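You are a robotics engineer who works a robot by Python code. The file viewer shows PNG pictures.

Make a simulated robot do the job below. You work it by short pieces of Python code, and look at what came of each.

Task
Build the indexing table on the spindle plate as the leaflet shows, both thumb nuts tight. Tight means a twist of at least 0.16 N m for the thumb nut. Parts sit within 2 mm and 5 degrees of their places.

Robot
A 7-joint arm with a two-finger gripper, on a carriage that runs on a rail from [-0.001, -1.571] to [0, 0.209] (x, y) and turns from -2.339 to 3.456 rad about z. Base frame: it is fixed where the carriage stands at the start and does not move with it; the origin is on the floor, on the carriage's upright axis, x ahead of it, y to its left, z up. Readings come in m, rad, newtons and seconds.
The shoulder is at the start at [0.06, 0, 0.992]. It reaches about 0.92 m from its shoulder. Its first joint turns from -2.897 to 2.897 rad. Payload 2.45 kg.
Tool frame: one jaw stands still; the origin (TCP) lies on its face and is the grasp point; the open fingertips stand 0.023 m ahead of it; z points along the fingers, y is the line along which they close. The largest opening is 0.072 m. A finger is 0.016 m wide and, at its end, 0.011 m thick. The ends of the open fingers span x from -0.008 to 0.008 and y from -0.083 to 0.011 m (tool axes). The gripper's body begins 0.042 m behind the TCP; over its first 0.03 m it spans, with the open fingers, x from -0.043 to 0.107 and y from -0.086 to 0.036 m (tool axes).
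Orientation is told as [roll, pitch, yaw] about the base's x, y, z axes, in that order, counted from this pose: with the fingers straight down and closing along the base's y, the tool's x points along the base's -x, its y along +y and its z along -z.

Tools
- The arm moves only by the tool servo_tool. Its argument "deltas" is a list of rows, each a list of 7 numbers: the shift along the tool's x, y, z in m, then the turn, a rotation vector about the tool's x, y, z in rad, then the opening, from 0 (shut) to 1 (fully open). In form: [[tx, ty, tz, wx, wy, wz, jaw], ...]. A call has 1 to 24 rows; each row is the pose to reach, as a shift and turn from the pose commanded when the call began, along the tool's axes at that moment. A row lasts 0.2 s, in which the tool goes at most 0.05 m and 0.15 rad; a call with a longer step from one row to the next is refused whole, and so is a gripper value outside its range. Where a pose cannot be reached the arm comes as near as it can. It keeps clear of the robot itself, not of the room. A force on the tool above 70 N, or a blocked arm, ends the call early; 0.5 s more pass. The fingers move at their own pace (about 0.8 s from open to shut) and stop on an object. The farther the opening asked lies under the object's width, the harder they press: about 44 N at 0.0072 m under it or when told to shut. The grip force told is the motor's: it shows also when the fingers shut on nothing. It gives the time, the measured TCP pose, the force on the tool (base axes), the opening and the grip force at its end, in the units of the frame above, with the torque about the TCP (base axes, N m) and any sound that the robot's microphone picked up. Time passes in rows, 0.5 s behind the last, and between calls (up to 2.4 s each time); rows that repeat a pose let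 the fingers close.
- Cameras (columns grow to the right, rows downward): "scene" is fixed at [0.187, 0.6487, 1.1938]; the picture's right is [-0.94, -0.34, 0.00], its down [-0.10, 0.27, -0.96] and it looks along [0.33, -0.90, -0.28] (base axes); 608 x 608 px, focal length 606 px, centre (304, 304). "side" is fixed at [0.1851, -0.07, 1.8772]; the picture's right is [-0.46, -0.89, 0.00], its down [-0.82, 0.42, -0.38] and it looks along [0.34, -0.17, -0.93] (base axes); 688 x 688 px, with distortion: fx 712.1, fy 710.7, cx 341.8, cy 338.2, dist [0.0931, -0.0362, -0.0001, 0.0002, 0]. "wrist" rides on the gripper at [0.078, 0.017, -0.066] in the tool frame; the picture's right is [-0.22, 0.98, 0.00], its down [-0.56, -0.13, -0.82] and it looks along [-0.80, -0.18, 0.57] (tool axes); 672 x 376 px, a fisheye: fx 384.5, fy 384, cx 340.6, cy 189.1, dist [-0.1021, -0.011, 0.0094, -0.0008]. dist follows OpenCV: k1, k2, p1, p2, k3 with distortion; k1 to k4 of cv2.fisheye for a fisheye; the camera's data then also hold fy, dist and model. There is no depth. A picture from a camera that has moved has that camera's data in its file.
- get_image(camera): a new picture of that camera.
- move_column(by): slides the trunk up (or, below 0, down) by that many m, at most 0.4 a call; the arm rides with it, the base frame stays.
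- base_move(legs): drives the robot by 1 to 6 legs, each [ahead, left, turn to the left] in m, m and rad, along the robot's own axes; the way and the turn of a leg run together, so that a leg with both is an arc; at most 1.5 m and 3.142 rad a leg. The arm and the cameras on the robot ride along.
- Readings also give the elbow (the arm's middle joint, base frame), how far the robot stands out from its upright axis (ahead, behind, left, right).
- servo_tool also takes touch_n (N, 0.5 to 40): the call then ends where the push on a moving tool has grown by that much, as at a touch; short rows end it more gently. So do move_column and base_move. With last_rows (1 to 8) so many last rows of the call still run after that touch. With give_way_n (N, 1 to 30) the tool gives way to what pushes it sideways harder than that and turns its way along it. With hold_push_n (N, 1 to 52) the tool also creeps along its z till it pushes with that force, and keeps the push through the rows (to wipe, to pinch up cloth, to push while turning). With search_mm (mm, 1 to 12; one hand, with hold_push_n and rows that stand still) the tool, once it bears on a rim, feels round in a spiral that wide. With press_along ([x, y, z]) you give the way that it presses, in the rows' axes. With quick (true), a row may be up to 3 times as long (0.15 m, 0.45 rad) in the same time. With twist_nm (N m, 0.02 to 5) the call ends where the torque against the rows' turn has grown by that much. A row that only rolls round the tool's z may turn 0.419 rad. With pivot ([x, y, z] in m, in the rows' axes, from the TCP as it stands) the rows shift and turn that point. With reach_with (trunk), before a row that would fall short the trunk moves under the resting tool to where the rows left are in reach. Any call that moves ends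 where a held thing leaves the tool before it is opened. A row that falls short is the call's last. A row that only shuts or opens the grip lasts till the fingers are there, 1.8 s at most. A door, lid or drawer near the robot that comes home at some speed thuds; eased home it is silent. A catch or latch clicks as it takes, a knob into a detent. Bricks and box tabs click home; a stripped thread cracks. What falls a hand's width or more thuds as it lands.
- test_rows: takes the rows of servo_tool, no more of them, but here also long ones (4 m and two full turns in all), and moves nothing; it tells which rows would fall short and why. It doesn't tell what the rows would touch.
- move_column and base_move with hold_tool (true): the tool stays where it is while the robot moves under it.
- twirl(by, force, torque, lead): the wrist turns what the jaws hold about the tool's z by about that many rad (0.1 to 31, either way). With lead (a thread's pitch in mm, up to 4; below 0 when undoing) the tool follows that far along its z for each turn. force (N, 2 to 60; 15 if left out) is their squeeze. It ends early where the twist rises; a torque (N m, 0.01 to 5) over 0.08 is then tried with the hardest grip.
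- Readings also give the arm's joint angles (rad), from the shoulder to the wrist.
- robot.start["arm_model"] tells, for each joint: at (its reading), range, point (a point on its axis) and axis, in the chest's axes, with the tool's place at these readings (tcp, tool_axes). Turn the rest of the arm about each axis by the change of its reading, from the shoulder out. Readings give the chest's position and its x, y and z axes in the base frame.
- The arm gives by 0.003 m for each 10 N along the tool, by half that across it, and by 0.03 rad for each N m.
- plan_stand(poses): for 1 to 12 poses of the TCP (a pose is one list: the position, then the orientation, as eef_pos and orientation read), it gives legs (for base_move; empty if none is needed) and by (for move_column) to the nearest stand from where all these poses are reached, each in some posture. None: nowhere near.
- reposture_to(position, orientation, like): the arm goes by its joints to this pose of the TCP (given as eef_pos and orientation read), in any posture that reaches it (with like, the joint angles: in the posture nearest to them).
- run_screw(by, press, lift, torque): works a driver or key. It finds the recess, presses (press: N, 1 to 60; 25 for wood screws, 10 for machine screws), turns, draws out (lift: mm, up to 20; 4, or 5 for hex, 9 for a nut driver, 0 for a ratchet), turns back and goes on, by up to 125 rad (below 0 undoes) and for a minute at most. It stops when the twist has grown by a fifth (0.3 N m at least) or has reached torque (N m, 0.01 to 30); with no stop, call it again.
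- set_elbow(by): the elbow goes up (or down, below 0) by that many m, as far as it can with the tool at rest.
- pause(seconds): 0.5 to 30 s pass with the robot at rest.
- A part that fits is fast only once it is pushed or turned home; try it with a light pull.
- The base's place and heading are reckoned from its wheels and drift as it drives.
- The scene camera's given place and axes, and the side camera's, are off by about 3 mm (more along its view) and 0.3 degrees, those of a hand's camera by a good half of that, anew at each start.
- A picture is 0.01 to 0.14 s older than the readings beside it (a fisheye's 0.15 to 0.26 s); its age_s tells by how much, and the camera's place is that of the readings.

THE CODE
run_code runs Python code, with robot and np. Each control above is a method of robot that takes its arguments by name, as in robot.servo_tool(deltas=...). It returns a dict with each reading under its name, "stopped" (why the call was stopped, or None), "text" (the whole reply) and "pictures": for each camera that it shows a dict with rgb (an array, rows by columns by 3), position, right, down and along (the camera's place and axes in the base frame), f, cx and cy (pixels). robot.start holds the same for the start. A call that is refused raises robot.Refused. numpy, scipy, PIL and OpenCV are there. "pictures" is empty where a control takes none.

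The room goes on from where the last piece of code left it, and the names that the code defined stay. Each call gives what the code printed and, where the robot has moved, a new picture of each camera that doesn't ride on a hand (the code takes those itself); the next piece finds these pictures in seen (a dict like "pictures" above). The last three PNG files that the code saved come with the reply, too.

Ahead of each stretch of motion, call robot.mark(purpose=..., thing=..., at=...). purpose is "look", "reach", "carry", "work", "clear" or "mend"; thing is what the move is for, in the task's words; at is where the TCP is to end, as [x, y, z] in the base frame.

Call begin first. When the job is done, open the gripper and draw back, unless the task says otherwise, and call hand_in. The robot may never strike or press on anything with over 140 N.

Request:
begin()

```text
The code runs in /workdir/runs/start0.
time: 0.0
eef_pos: [0.153, -0.5219, 1.0919]
orientation: [-0.001, 0.0, 0.0]
contact_force: [0.2, 0.4, -0.8]
moment: [0.03, -0.01, 0.0]
gripper_width: 0.0719
grip_force: 0.1
joint angles: [1.082, 0.485, -0.476, 1.443, -0.211, 1.504, -2.018]
elbow: [0.1467, -0.202, 1.3351]
trunk travel left (down, up): [-0.475, 0.115]
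robot x, y, heading: [0.0003, 0.0004, -0.002]
stands out: [0.218, 0.228, 0.419, 1.782]
chest position: [0.0007, -0.0001, 0.9906]
chest axes: [[1.0, 0.0, 0.0], [0.0, 1.0, 0.0], [0.0, 0.0, 1.0]]
at 0 s; pictures: scene, side
```

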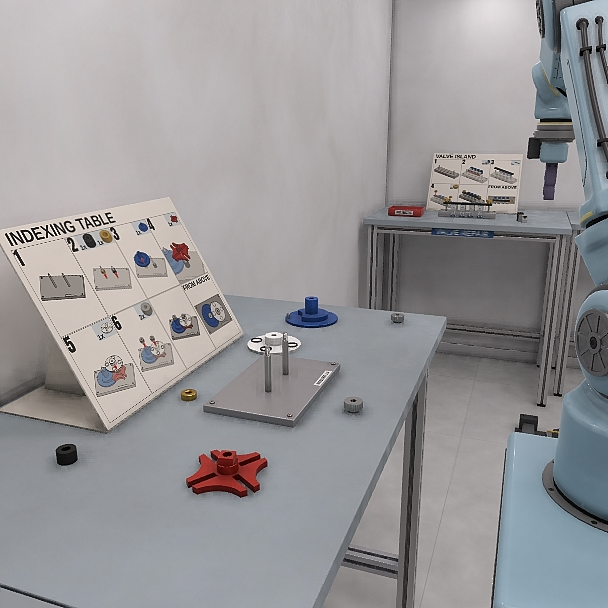

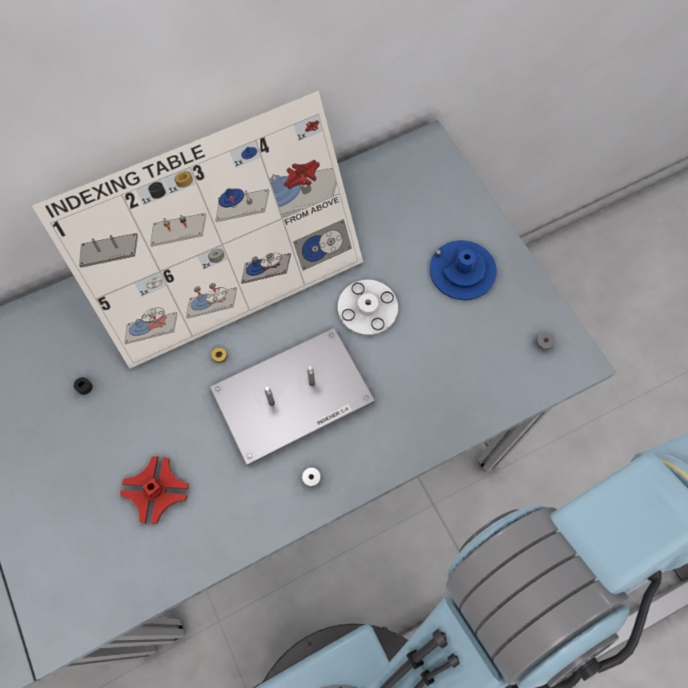

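```python
import cv2, json
from PIL import Image
print(robot.start.keys())
for k,v in robot.start.items():
    if k not in('pictures','text'): print(k, v)
for c,p in robot.start['pictures'].items():
    print(c,{k:v for k,v in p.items() if k!='rgb'})
def crop(p,x0,y0,x1,y1,s,name):
    im=p['rgb'] if isinstance(p,dict) else p
    a=cv2.resize(np.ascontiguousarray(im[y0:y1,x0:x1]),None,fx=s,fy=s,interpolation=cv2.INTER_CUBIC)
    Image.fromarray(a).save(name)
P=robot.start['pictures']
crop(P['side'],20,80,380,380,4,'a.png')
crop(P['scene'],0,190,260,440,5,'b.png')
w=robot.get_image(camera='wrist')
print(w.keys())
Image.fromarray(w['pictures']['wrist']['rgb']).save('c.png')
print({k:v for k,v in w['pictures']['wrist'].items() if k!='rgb'})
```

```text
dict_keys(['stopped', 'text', 'time', 'eef_pos', 'orientation', 'contact_force', 'moment', 'gripper_width', 'grip_force', 'joint angles', 'elbow', 'trunk travel left (down, up)', 'robot x, y, heading', 'stands out', 'chest position', 'chest axes', 'pictures', 'arm_model'])
stopped None
time 0.0
eef_pos [0.153, -0.5219, 1.0919]
orientation [-0.001, 0.0, 0.0]
contact_force [0.2, 0.4, -0.8]
moment [0.03, -0.01, 0.0]
gripper_width 0.0719
grip_force 0.1
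joint angles [1.082, 0.485, -0.476, 1.443, -0.211, 1.504, -2.018]
elbow [0.1467, -0.202, 1.3351]
trunk travel left (down, up) [-0.475, 0.115]
robot x, y, heading [0.0003, 0.0004, -0.002]
stands out [0.218, 0.228, 0.419, 1.782]
chest position [0.0007, -0.0001, 0.9906]
chest axes [[1.0, 0.0, 0.0], [0.0, 1.0, 0.0], [0.0, 0.0, 1.0]]
arm_model {'at': [1.08263, 0.4852, -0.47578, 1.44409, -0.21118, 1.50395, -2.01708], 'range': [[-2.86234, 2.86234], [-1.46608, 2.05949], [-2.56563, 2.56563], [0.03491, 2.56563], [-2.86234, 2.86234], [-2.86234, 2.86234], [-3.00197, 3.00197]], 'point': [[0.06, 0.0, -0.1684], [0.06, 0.0, 0.0], [0.0866, -0.0501, 0.1077], [0.1474, -0.202, 0.3432], [0.1551, -0.3122, 0.3477], [0.1534, -0.5224, 0.2817], [0.1535, -0.5225, 0.2117]], 'axis': [[0.0, 0.0, -1.0], [0.8832, 0.4691, 0.0], [0.2187, -0.4118, 0.8846], [0.9751, 0.0592, -0.2136], [-0.0077, -0.9541, -0.2994], [0.7816, -0.3738, -0.4994], [0.0006, -0.0009, -1.0]], 'slides': [False, False, False, False, False, False, False], 'tcp': [0.1535, -0.5226, 0.1001], 'tool_axes': [[-1.0, -0.0005, -0.0006], [-0.0005, 1.0, -0.0009], [0.0006, -0.0009, -1.0]]}
scene {'position': array([0.187 , 0.6487, 1.1938]), 'right': array([-0.9401, -0.3409,  0.    ]), 'down': array([-0.0971,  0.2679, -0.9585]), 'along': array([ 0.3268, -0.9011, -0.285 ]), 'f': 606.1, 'cx': 304.0, 'cy': 304.0, 'age_s': 0.047}
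wrist {'position': array([ 0.0764, -0.5048,  1.1564]), 'right': array([ 2.183e-01,  9.759e-01, -5.000e-04]), 'down': array([ 0.5593, -0.1247,  0.8195]), 'along': array([ 0.7997, -0.1791, -0.573 ]), 'f': 384.5, 'cx': 340.6, 'cy': 189.1, 'fy': 384.0, 'dist': array([-0.1021, -0.011 ,  0.0094, -0.0008]), 'model': 'fisheye', 'age_s': 0.174}
side {'position': array([ 0.1851, -0.07  ,  1.8772]), 'right': array([-0.4584, -0.8887,  0.    ]), 'down': array([-0.8221,  0.424 , -0.3799]), 'along': array([ 0.3377, -0.1742, -0.925 ]), 'f': 712.1, 'cx': 341.8, 'cy': 338.2, 'fy': 710.7, 'dist': array([ 0.0931, -0.0362, -0.0001,  0.0002,  0.    ]), 'model': 'radial', 'age_s': 0.047}
dict_keys(['stopped', 'text', 'taken', 'pictures'])
{'position': array([ 0.0764, -0.5048,  1.1564]), 'right': array([ 2.183e-01,  9.759e-01, -5.000e-04]), 'down': array([ 0.5593, -0.1247,  0.8195]), 'along': array([ 0.7997, -0.1791, -0.573 ]), 'f': 384.5, 'cx': 340.6, 'cy': 189.1, 'fy': 384.0, 'dist': array([-0.1021, -0.011 ,  0.0094, -0.0008]), 'model': 'fisheye', 'age_s': 0.174}
at 0 s; pictures: a.png, b.png, c.png
```

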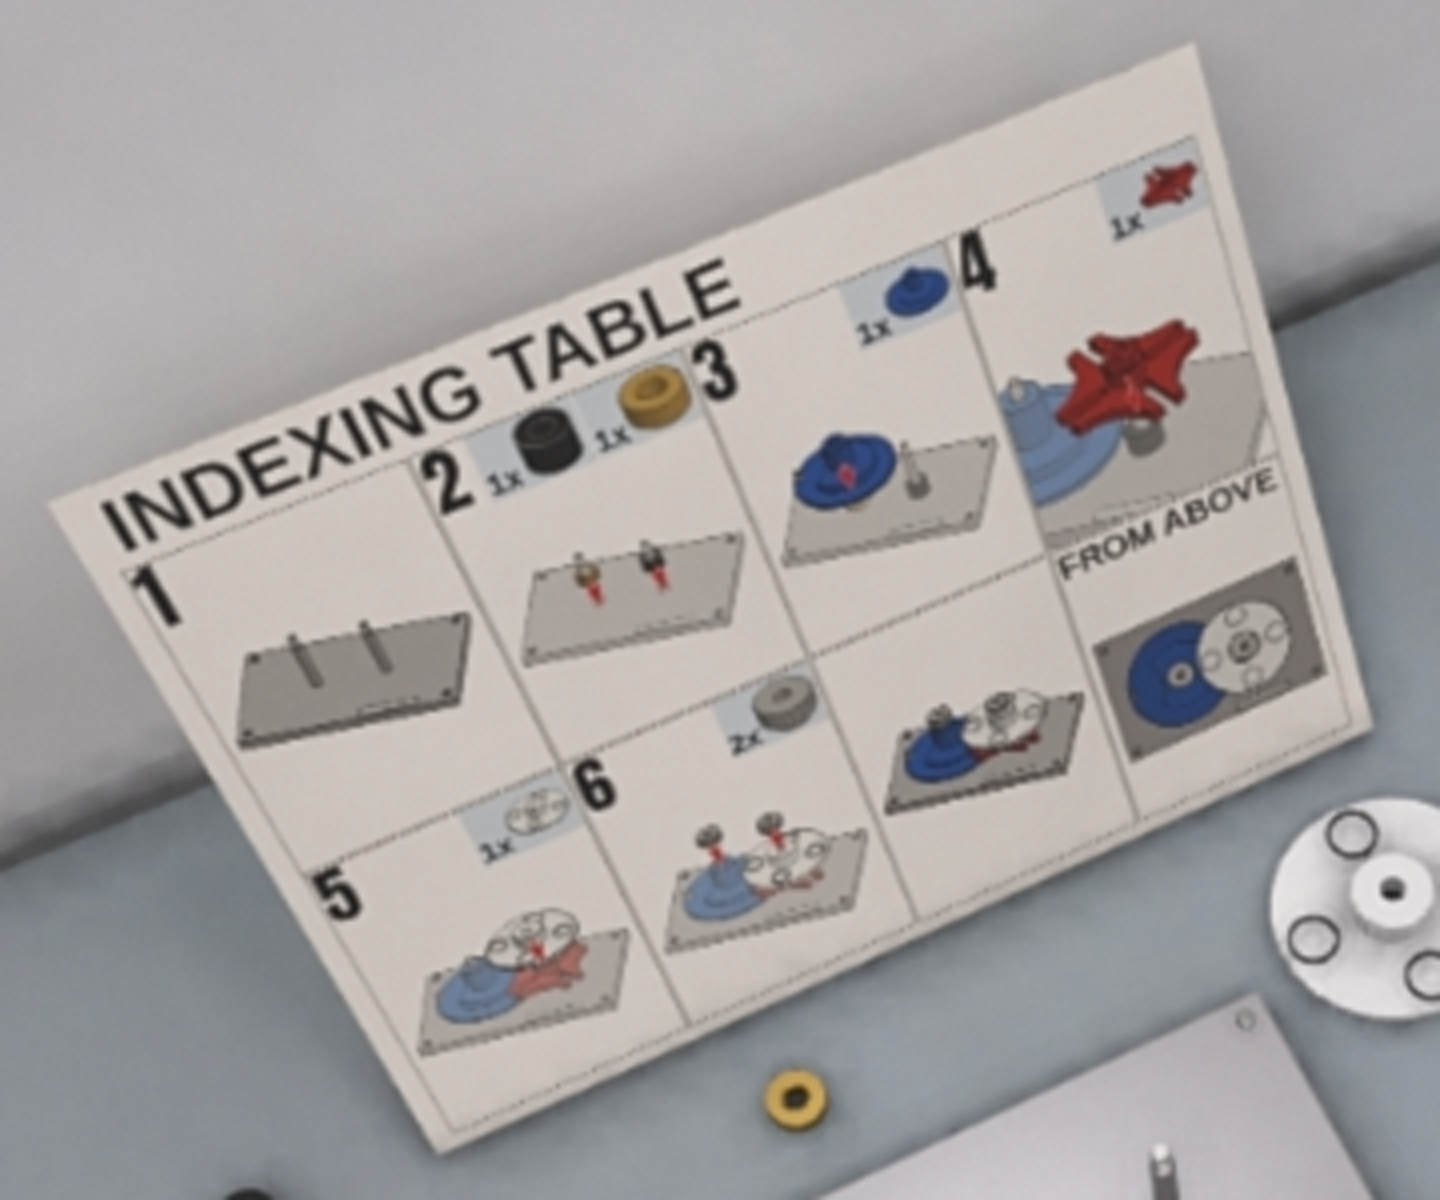

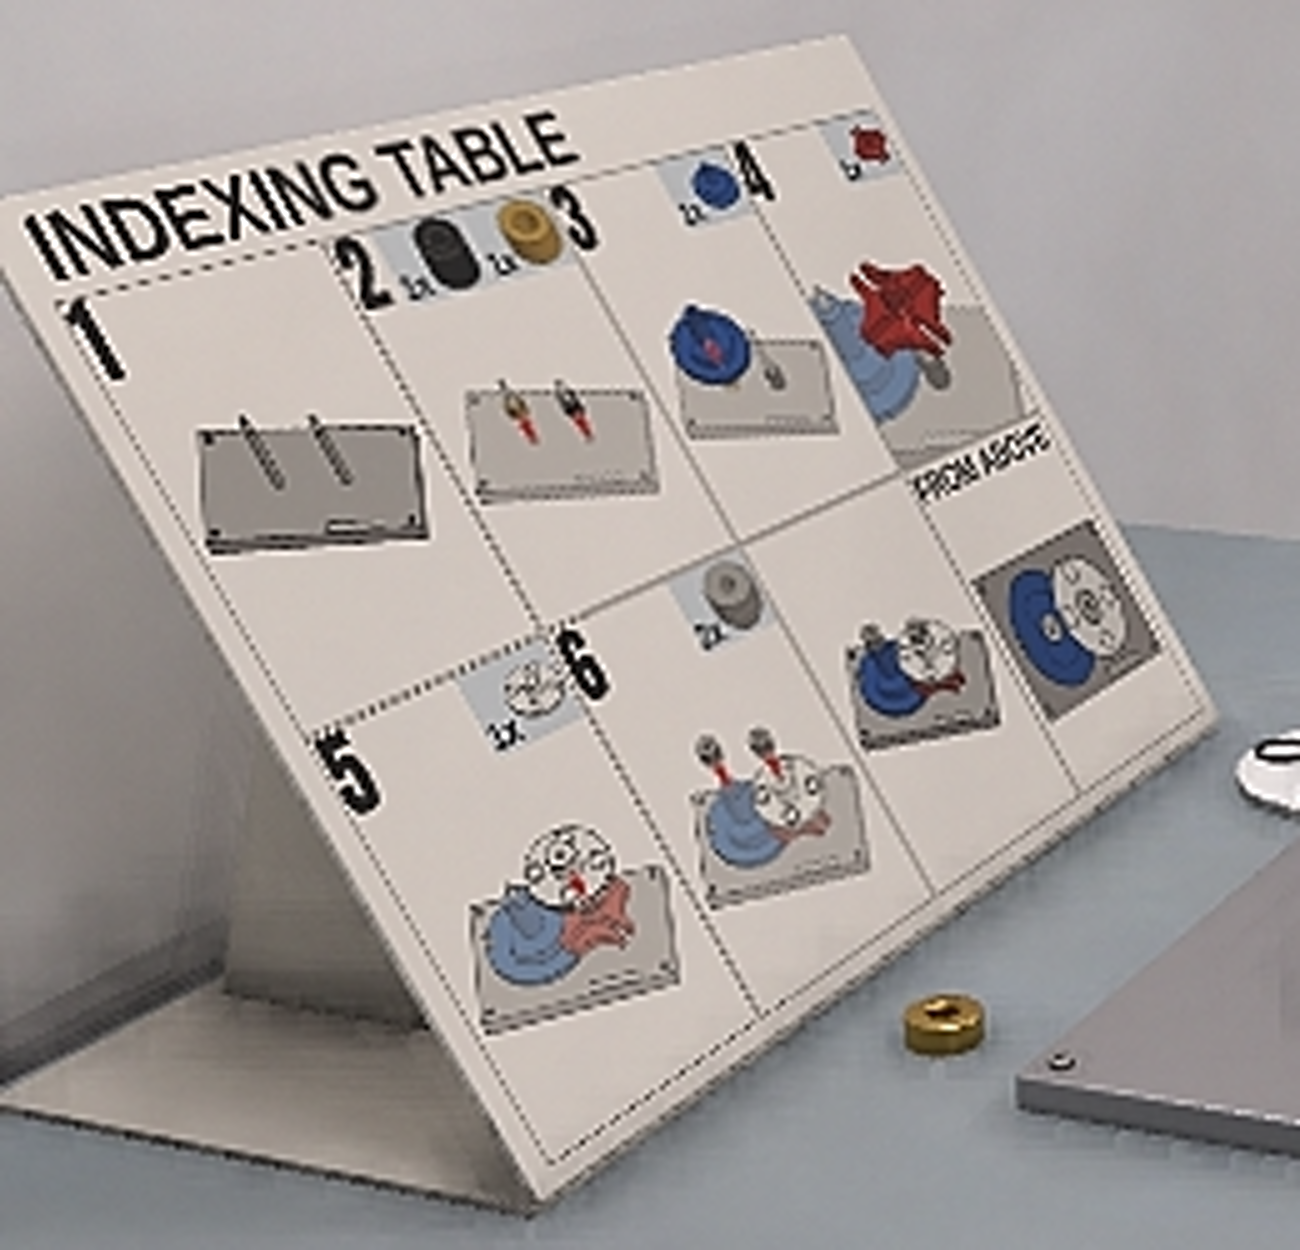

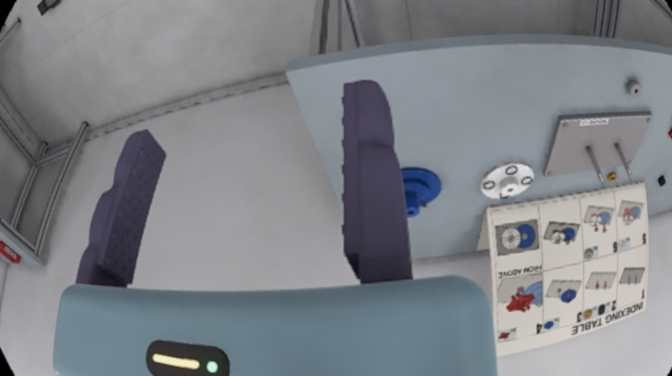

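```python
crop(P['side'],180,220,580,500,3.5,'a.png')
crop(P['scene'],160,280,420,510,5,'b.png')
src=np.float32([[32,205],[318,91],[363,262],[130,368]])
W,H=1600,1050
M=cv2.getPerspectiveTransform(src,np.float32([[0,0],[W,0],[W,H],[0,H]]))
Image.fromarray(cv2.warpPerspective(P['side']['rgb'],M,(W,H),flags=cv2.INTER_LANCZOS4)).save('c.png')
```

```text
at 0 s; pictures: a.png, b.png, c.png
```

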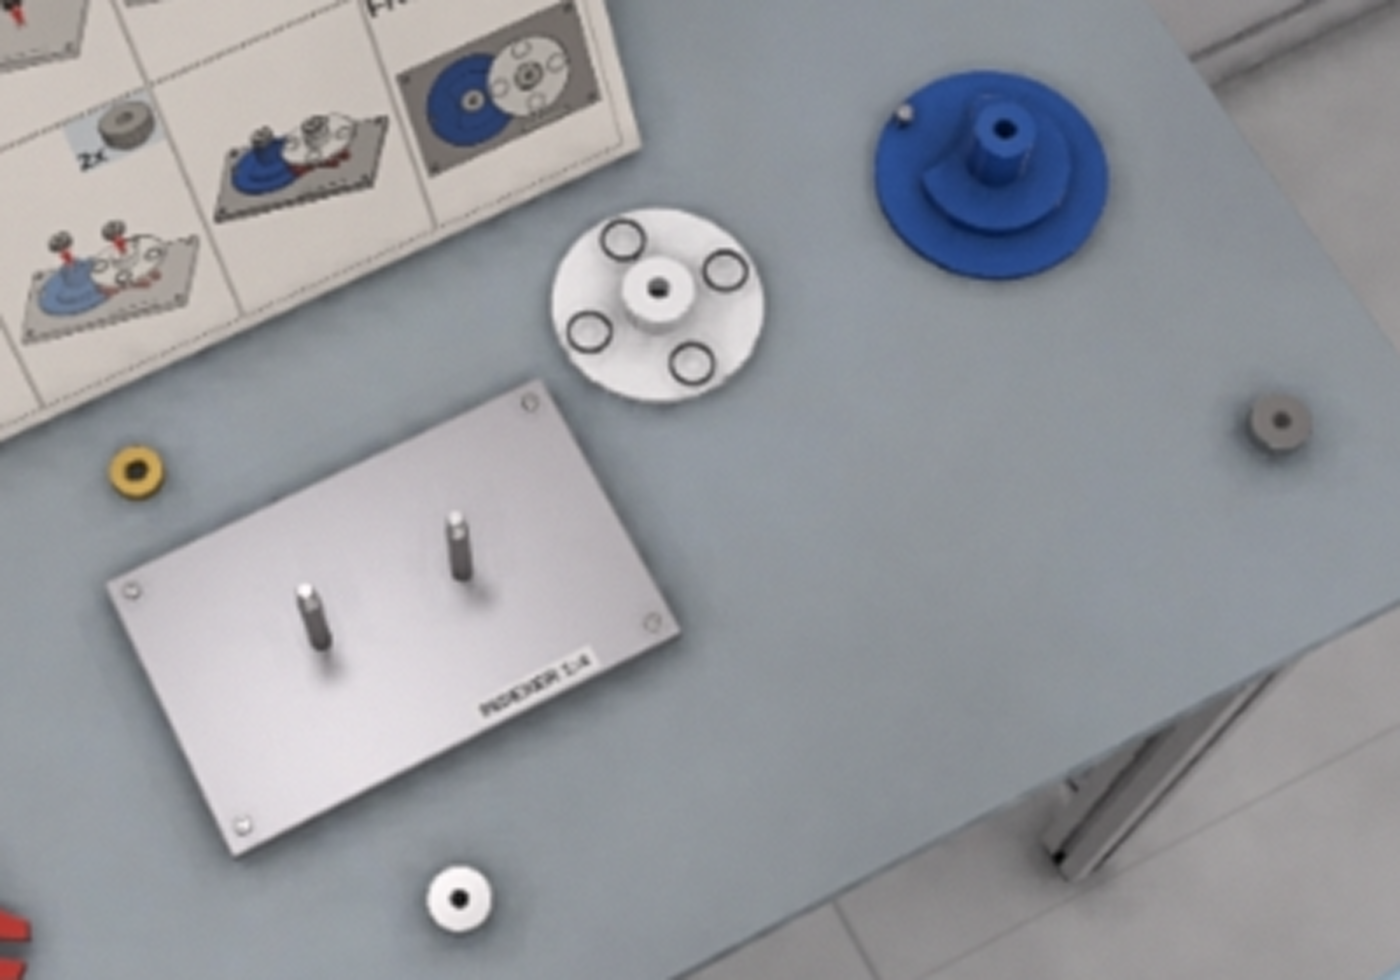

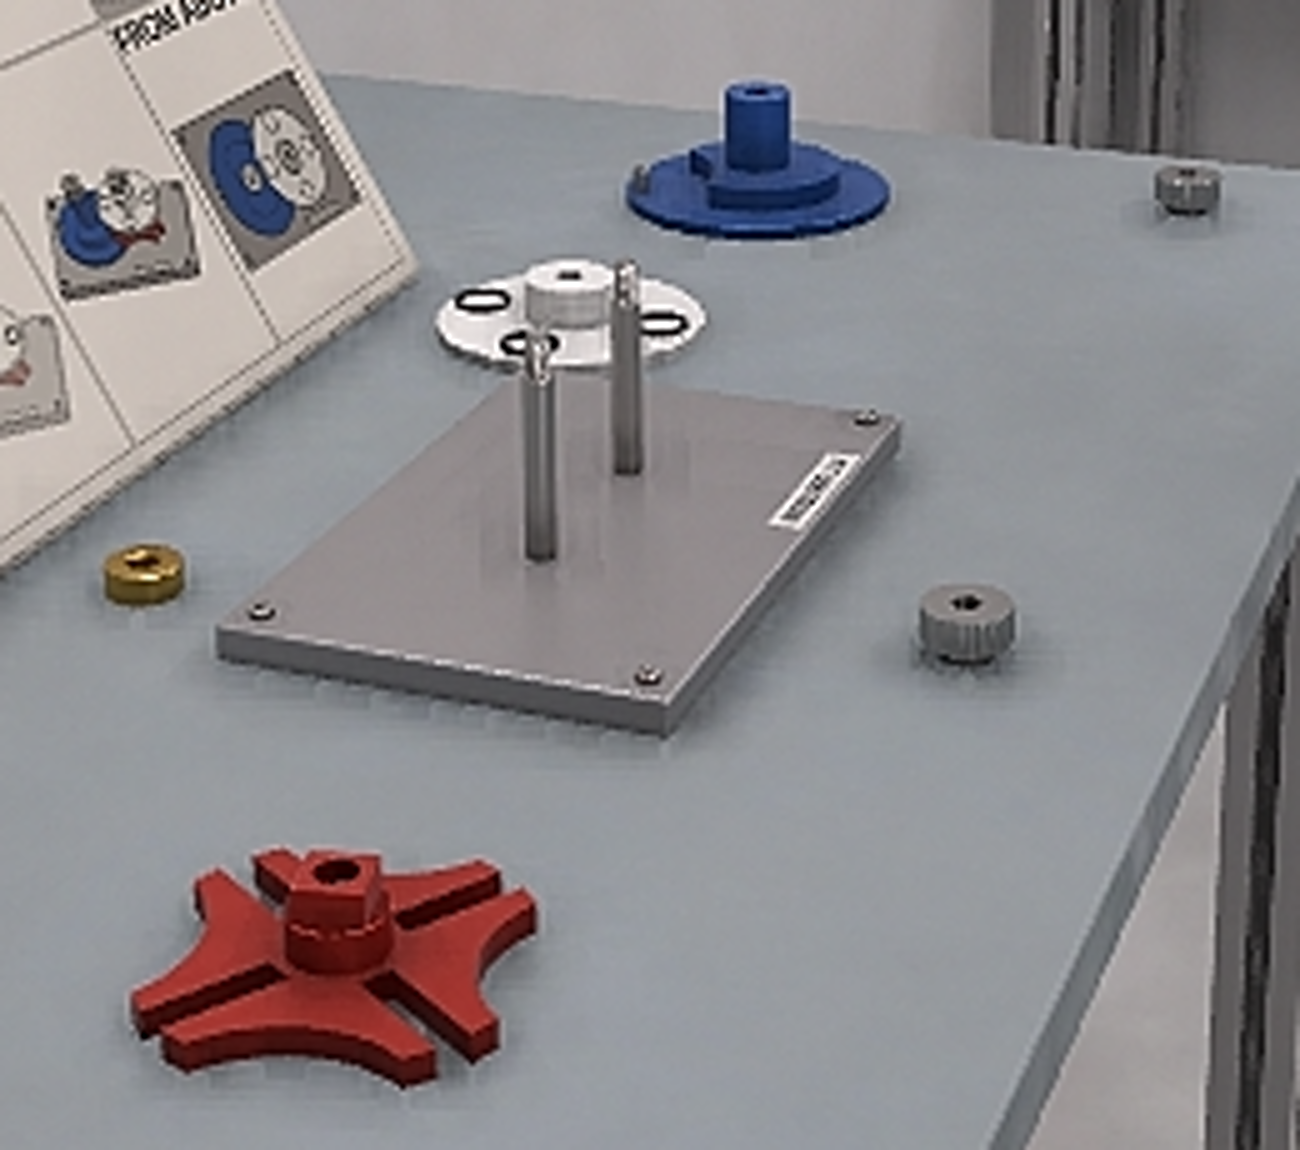

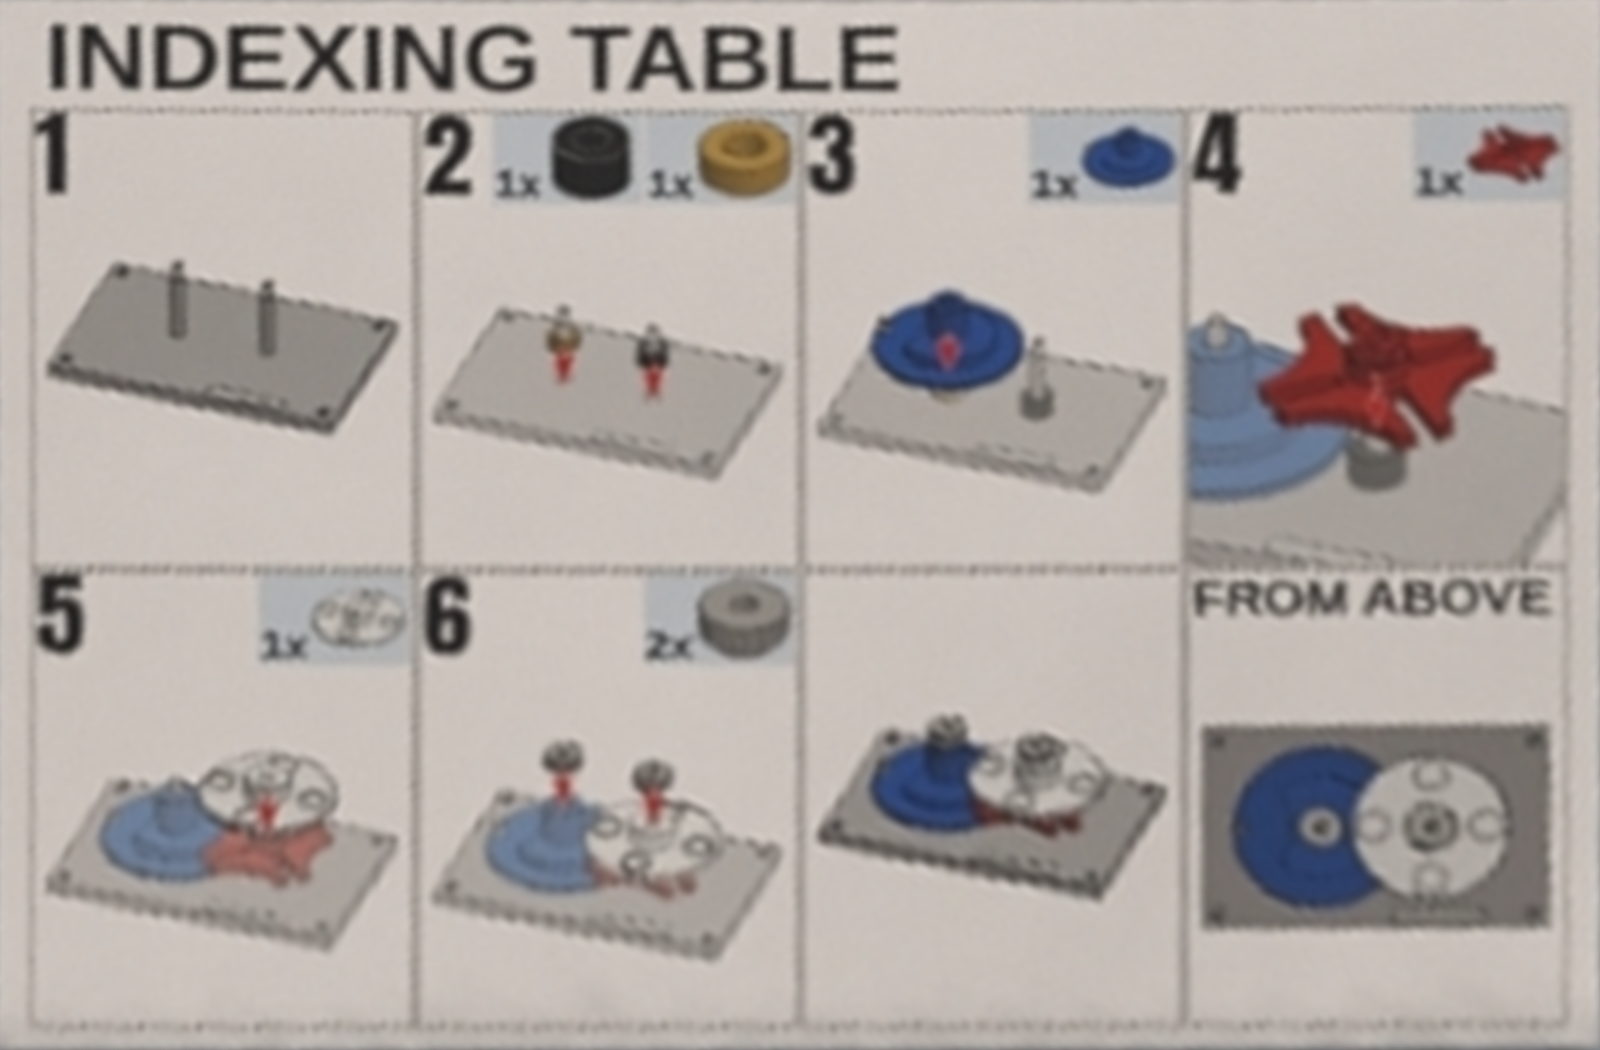

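```python
from scipy.spatial.transform import Rotation as Rot
from scipy.optimize import least_squares
def proj(c,X):
    X=np.atleast_2d(np.array(X,float))-c['position']
    x=X@c['right'];y=X@c['down'];z=X@c['along']
    fy=c.get('fy',c['f'])
    if c.get('model')=='fisheye':
        r=np.hypot(x,y);th=np.arctan2(r,z);k=c['dist']
        td=th*(1+k[0]*th**2+k[1]*th**4+k[2]*th**6+k[3]*th**8)
        a=x/np.maximum(r,1e-12)*td;b=y/np.maximum(r,1e-12)*td
    else:
        a=x/z;b=y/z
        if 'dist' in c:
            k1,k2,p1,p2,k3=c['dist'];r2=a*a+b*b;g=1+k1*r2+k2*r2**2+k3*r2**3
            a,b=a*g+2*p1*a*b+p2*(r2+2*a*a),b*g+p1*(r2+2*b*b)+2*p2*a*b
    return np.stack([c['f']*a+c['cx'],fy*b+c['cy']],1)
def ray(c,uv):
    uv=np.atleast_2d(np.array(uv,float));fy=c.get('fy',c['f'])
    a=(uv[:,0]-c['cx'])/c['f'];b=(uv[:,1]-c['cy'])/fy
    if c.get('model')=='fisheye':
        td=np.hypot(a,b);th=td.copy();k=c['dist']
        for _ in range(30): th=td/(1+k[0]*th**2+k[1]*th**4+k[2]*th**6+k[3]*th**8)
        s=np.sin(th)/np.maximum(td,1e-12);d=np.stack([a*s,b*s,np.cos(th)],1)
    else:
        x,y=a.copy(),b.copy()
        if 'dist' in c:
            k1,k2,p1,p2,k3=c['dist']
            for _ in range(30):
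                r2=x*x+y*y;g=1+k1*r2+k2*r2**2+k3*r2**3
                x,y=(a-2*p1*x*y-p2*(r2+2*x*x))/g,(b-p1*(r2+2*y*y)-2*p2*x*y)/g
        d=np.stack([x,y,np.ones_like(x)],1)
    D=d@np.array([c['right'],c['down'],c['along']])
    return D/np.linalg.norm(D,axis=1,keepdims=True)
def onz(c,uv,z):
    D=ray(c,uv);t=(z-c['position'][2])/D[:,2]
    return c['position']+D*t[:,None]
def tri(*obs):
    A=np.zeros((3,3));b=np.zeros(3)
    for c,uv in obs:
        d=ray(c,uv)[0];Mx=np.eye(3)-np.outer(d,d);A+=Mx;b+=Mx@c['position']
    X=np.linalg.solve(A,b)
    return X,[np.round(proj(c,X)[0]-uv,2) for c,uv in obs]
def tile(p,cx,cy,h,s,pts=None,grid=5):
    im=p['rgb'];x0,y0=int(cx-h),int(cy-h)
    Mx=np.float32([[s,0,(-x0+0.5)*s-0.5],[0,s,(-y0+0.5)*s-0.5]])
    a=cv2.warpAffine(im,Mx,(2*h*s,2*h*s),flags=cv2.INTER_CUBIC)
    if grid:
      for u in range((x0//grid+1)*grid,x0+2*h,grid):
        X=int((u-x0+0.5)*s);cv2.line(a,(X,0),(X,8),(255,255,0),1)
        if u%(2*grid)==0: cv2.putText(a,str(u),(X-14,22),0,0.42,(255,255,0),1)
      for v in range((y0//grid+1)*grid,y0+2*h,grid):
        Y=int((v-y0+0.5)*s);cv2.line(a,(0,Y),(8,Y),(255,255,0),1)
        if v%(2*grid)==0: cv2.putText(a,str(v),(10,Y+4),0,0.42,(255,255,0),1)
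    if pts is not None:
        for q in np.atleast_2d(pts):
            cv2.circle(a,(int(round(((q[0]-x0+0.5)*s-0.5)*16)),int(round(((q[1]-y0+0.5)*s-0.5)*16))),16,(0,255,0),-1,cv2.LINE_AA,4)
    return a
def sheet(tiles,n,name):
    while len(tiles)%n: tiles.append(np.zeros_like(tiles[0]))
    Image.fromarray(np.vstack([np.hstack(tiles[i:i+n]) for i in range(0,len(tiles),n)])).save(name)
S,C,W0=P['side'],P['scene'],P['wrist']
sheet([tile(S,*q,20,10) for q in [(83,385),(219,354),(311,477),(545,341),(270,396),(311,377),(152,488),(466,260),(368,303)]],3,'a.png')
sheet([tile(C,*q,20,10) for q in [(66,454),(189,395),(353,405),(397,318),(268,360),(285,345),(228,462),(311,308),(274,341)]],3,'b.png')
sheet([tile(S,155,490,44,8),tile(S,463,270,44,8),tile(S,367,306,44,8),tile(C,227,472,44,8)],2,'c.png')
```

```text
at 0 s; pictures: a.png, b.png, c.png
```

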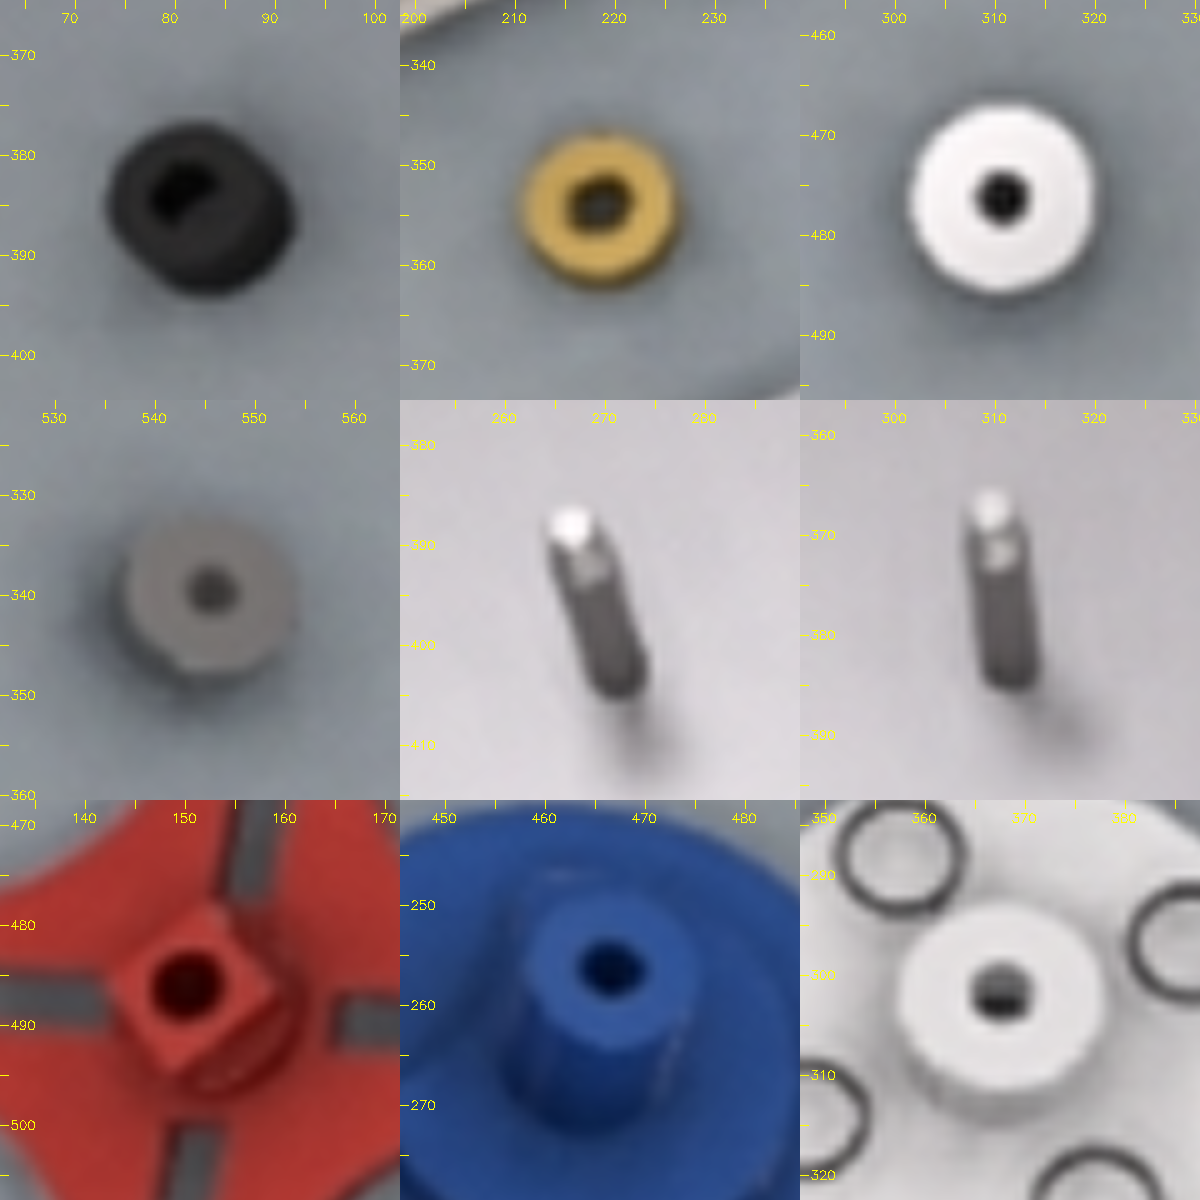

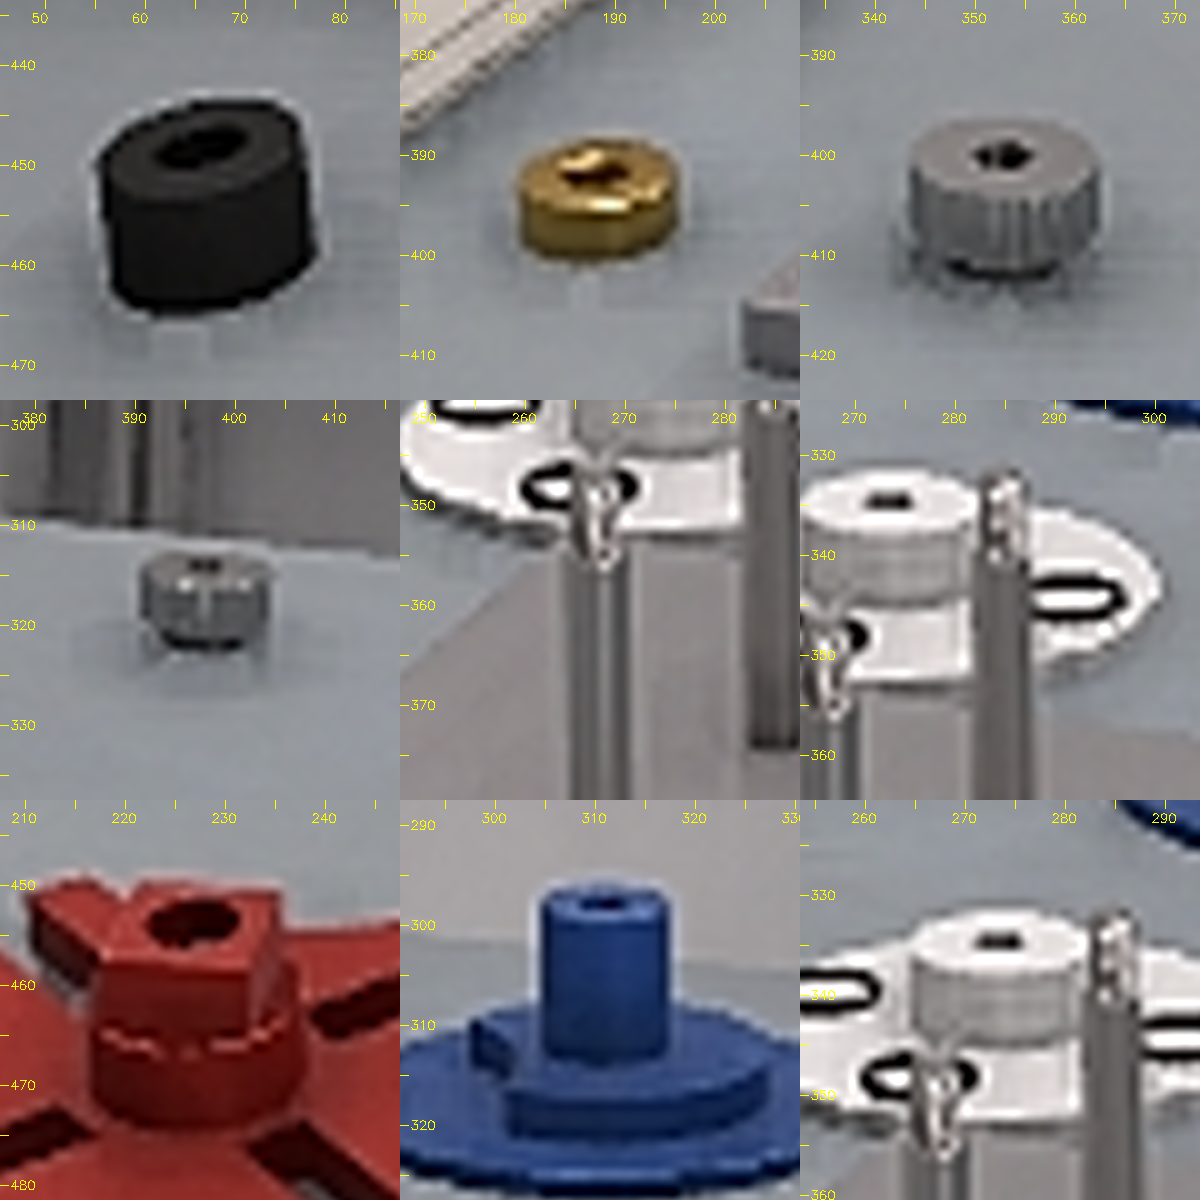

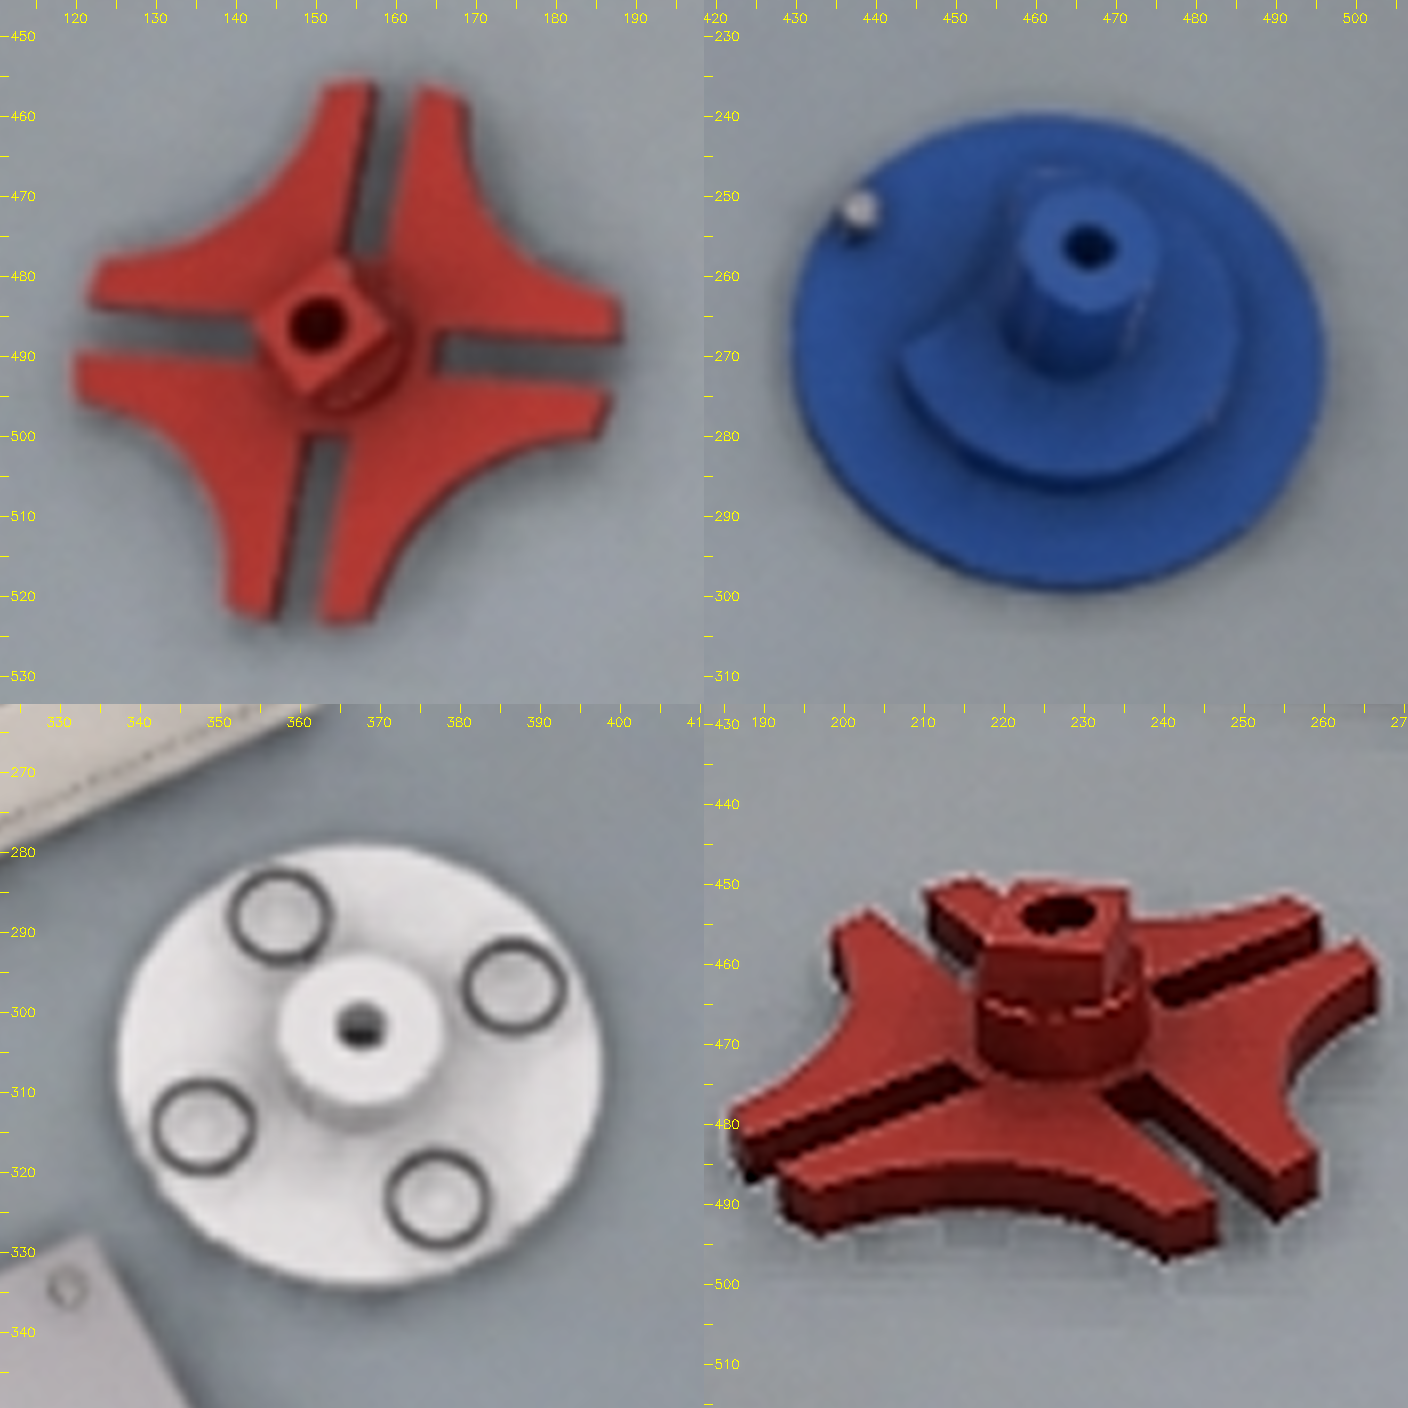

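```python
obs={'black':((81.3,384.0),(65.7,448.3)),'brass':((218.5,353.9),(188.2,391.6)),'nutA':((310.7,476.3),(352.8,400.0)),
'nutB':((545.6,339.5),(397,314.0)),'tipL':((266.6,388.1),(267.3,346.0)),'tipR':((309.5,367.4),(284.7,332.3)),
'star':((150.2,486.2),(226.8,453.6)),'blue':((466.6,256.3),(311,297.8)),'white':((367.6,301.8),(273.3,334.6)),
'baseL':((271.2,402.3),(268.0,390.5)),'baseR':((311.5,382.5),(285.3,373.5))}
X={}
for k,(a,b) in obs.items():
    X[k],r=tri((S,a),(C,b));print(k,X[k].round(4),r,proj(W0,X[k]).round(1))
sheet([tile(W0,600,150,70,8,grid=10),tile(W0,470,180,70,8,grid=10)][:1],1,'a.png')
sheet([tile(W0,470,180,70,8,grid=10)],1,'b.png')
sheet([tile(C,272,385,72,8,grid=10)],1,'c.png')
```

```text
black [0.6901 0.1248 0.8117] [array([0.74, 0.46]), array([-1.09, -0.35])] [[661.5 181.5]]
brass [ 0.6413 -0.0837  0.8051] [array([0.83, 0.73]), array([-1.17, -0.37])] [[610.7 176.7]]
nutA [ 0.3952 -0.1273  0.8114] [array([0.69, 0.89]), array([-1.2 , -0.28])] [[633.7  87.9]]
nutB [ 0.42   -0.5608  0.8107] [array([0.91, 1.14]), array([-1.14, -0.22])] [[356.7 123.1]]
tipL [ 0.5272 -0.1238  0.8792] [array([1.03, 1.07]), array([-1.47, -0.43])] [[629.2 175.3]]
tipR [ 0.5278 -0.1943  0.8775] [array([1.07, 1.16]), array([-1.48, -0.42])] [[599.8 179.6]]
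star [0.4884 0.087  0.8239] [array([0.71, 0.67]), array([-1.23, -0.36])] [[685.7 129.3]]
blue [ 0.5958 -0.5144  0.8417] [array([1.07, 1.22]), array([-1.26, -0.34])] [[406.7 210.5]]
white [ 0.6082 -0.3377  0.8164] [array([0.93, 1.  ]), array([-1.2 , -0.35])] [[507.1 187.9]]
baseL [ 0.5276 -0.1241  0.8073] [array([0.95, 1.02]), array([-1.44, -0.41])] [[613.9 141.9]]
baseR [ 0.5277 -0.1946  0.8069] [array([1.06, 1.18]), array([-1.55, -0.43])] [[585.  144.9]]
at 0 s; pictures: a.png, b.png, c.png
```

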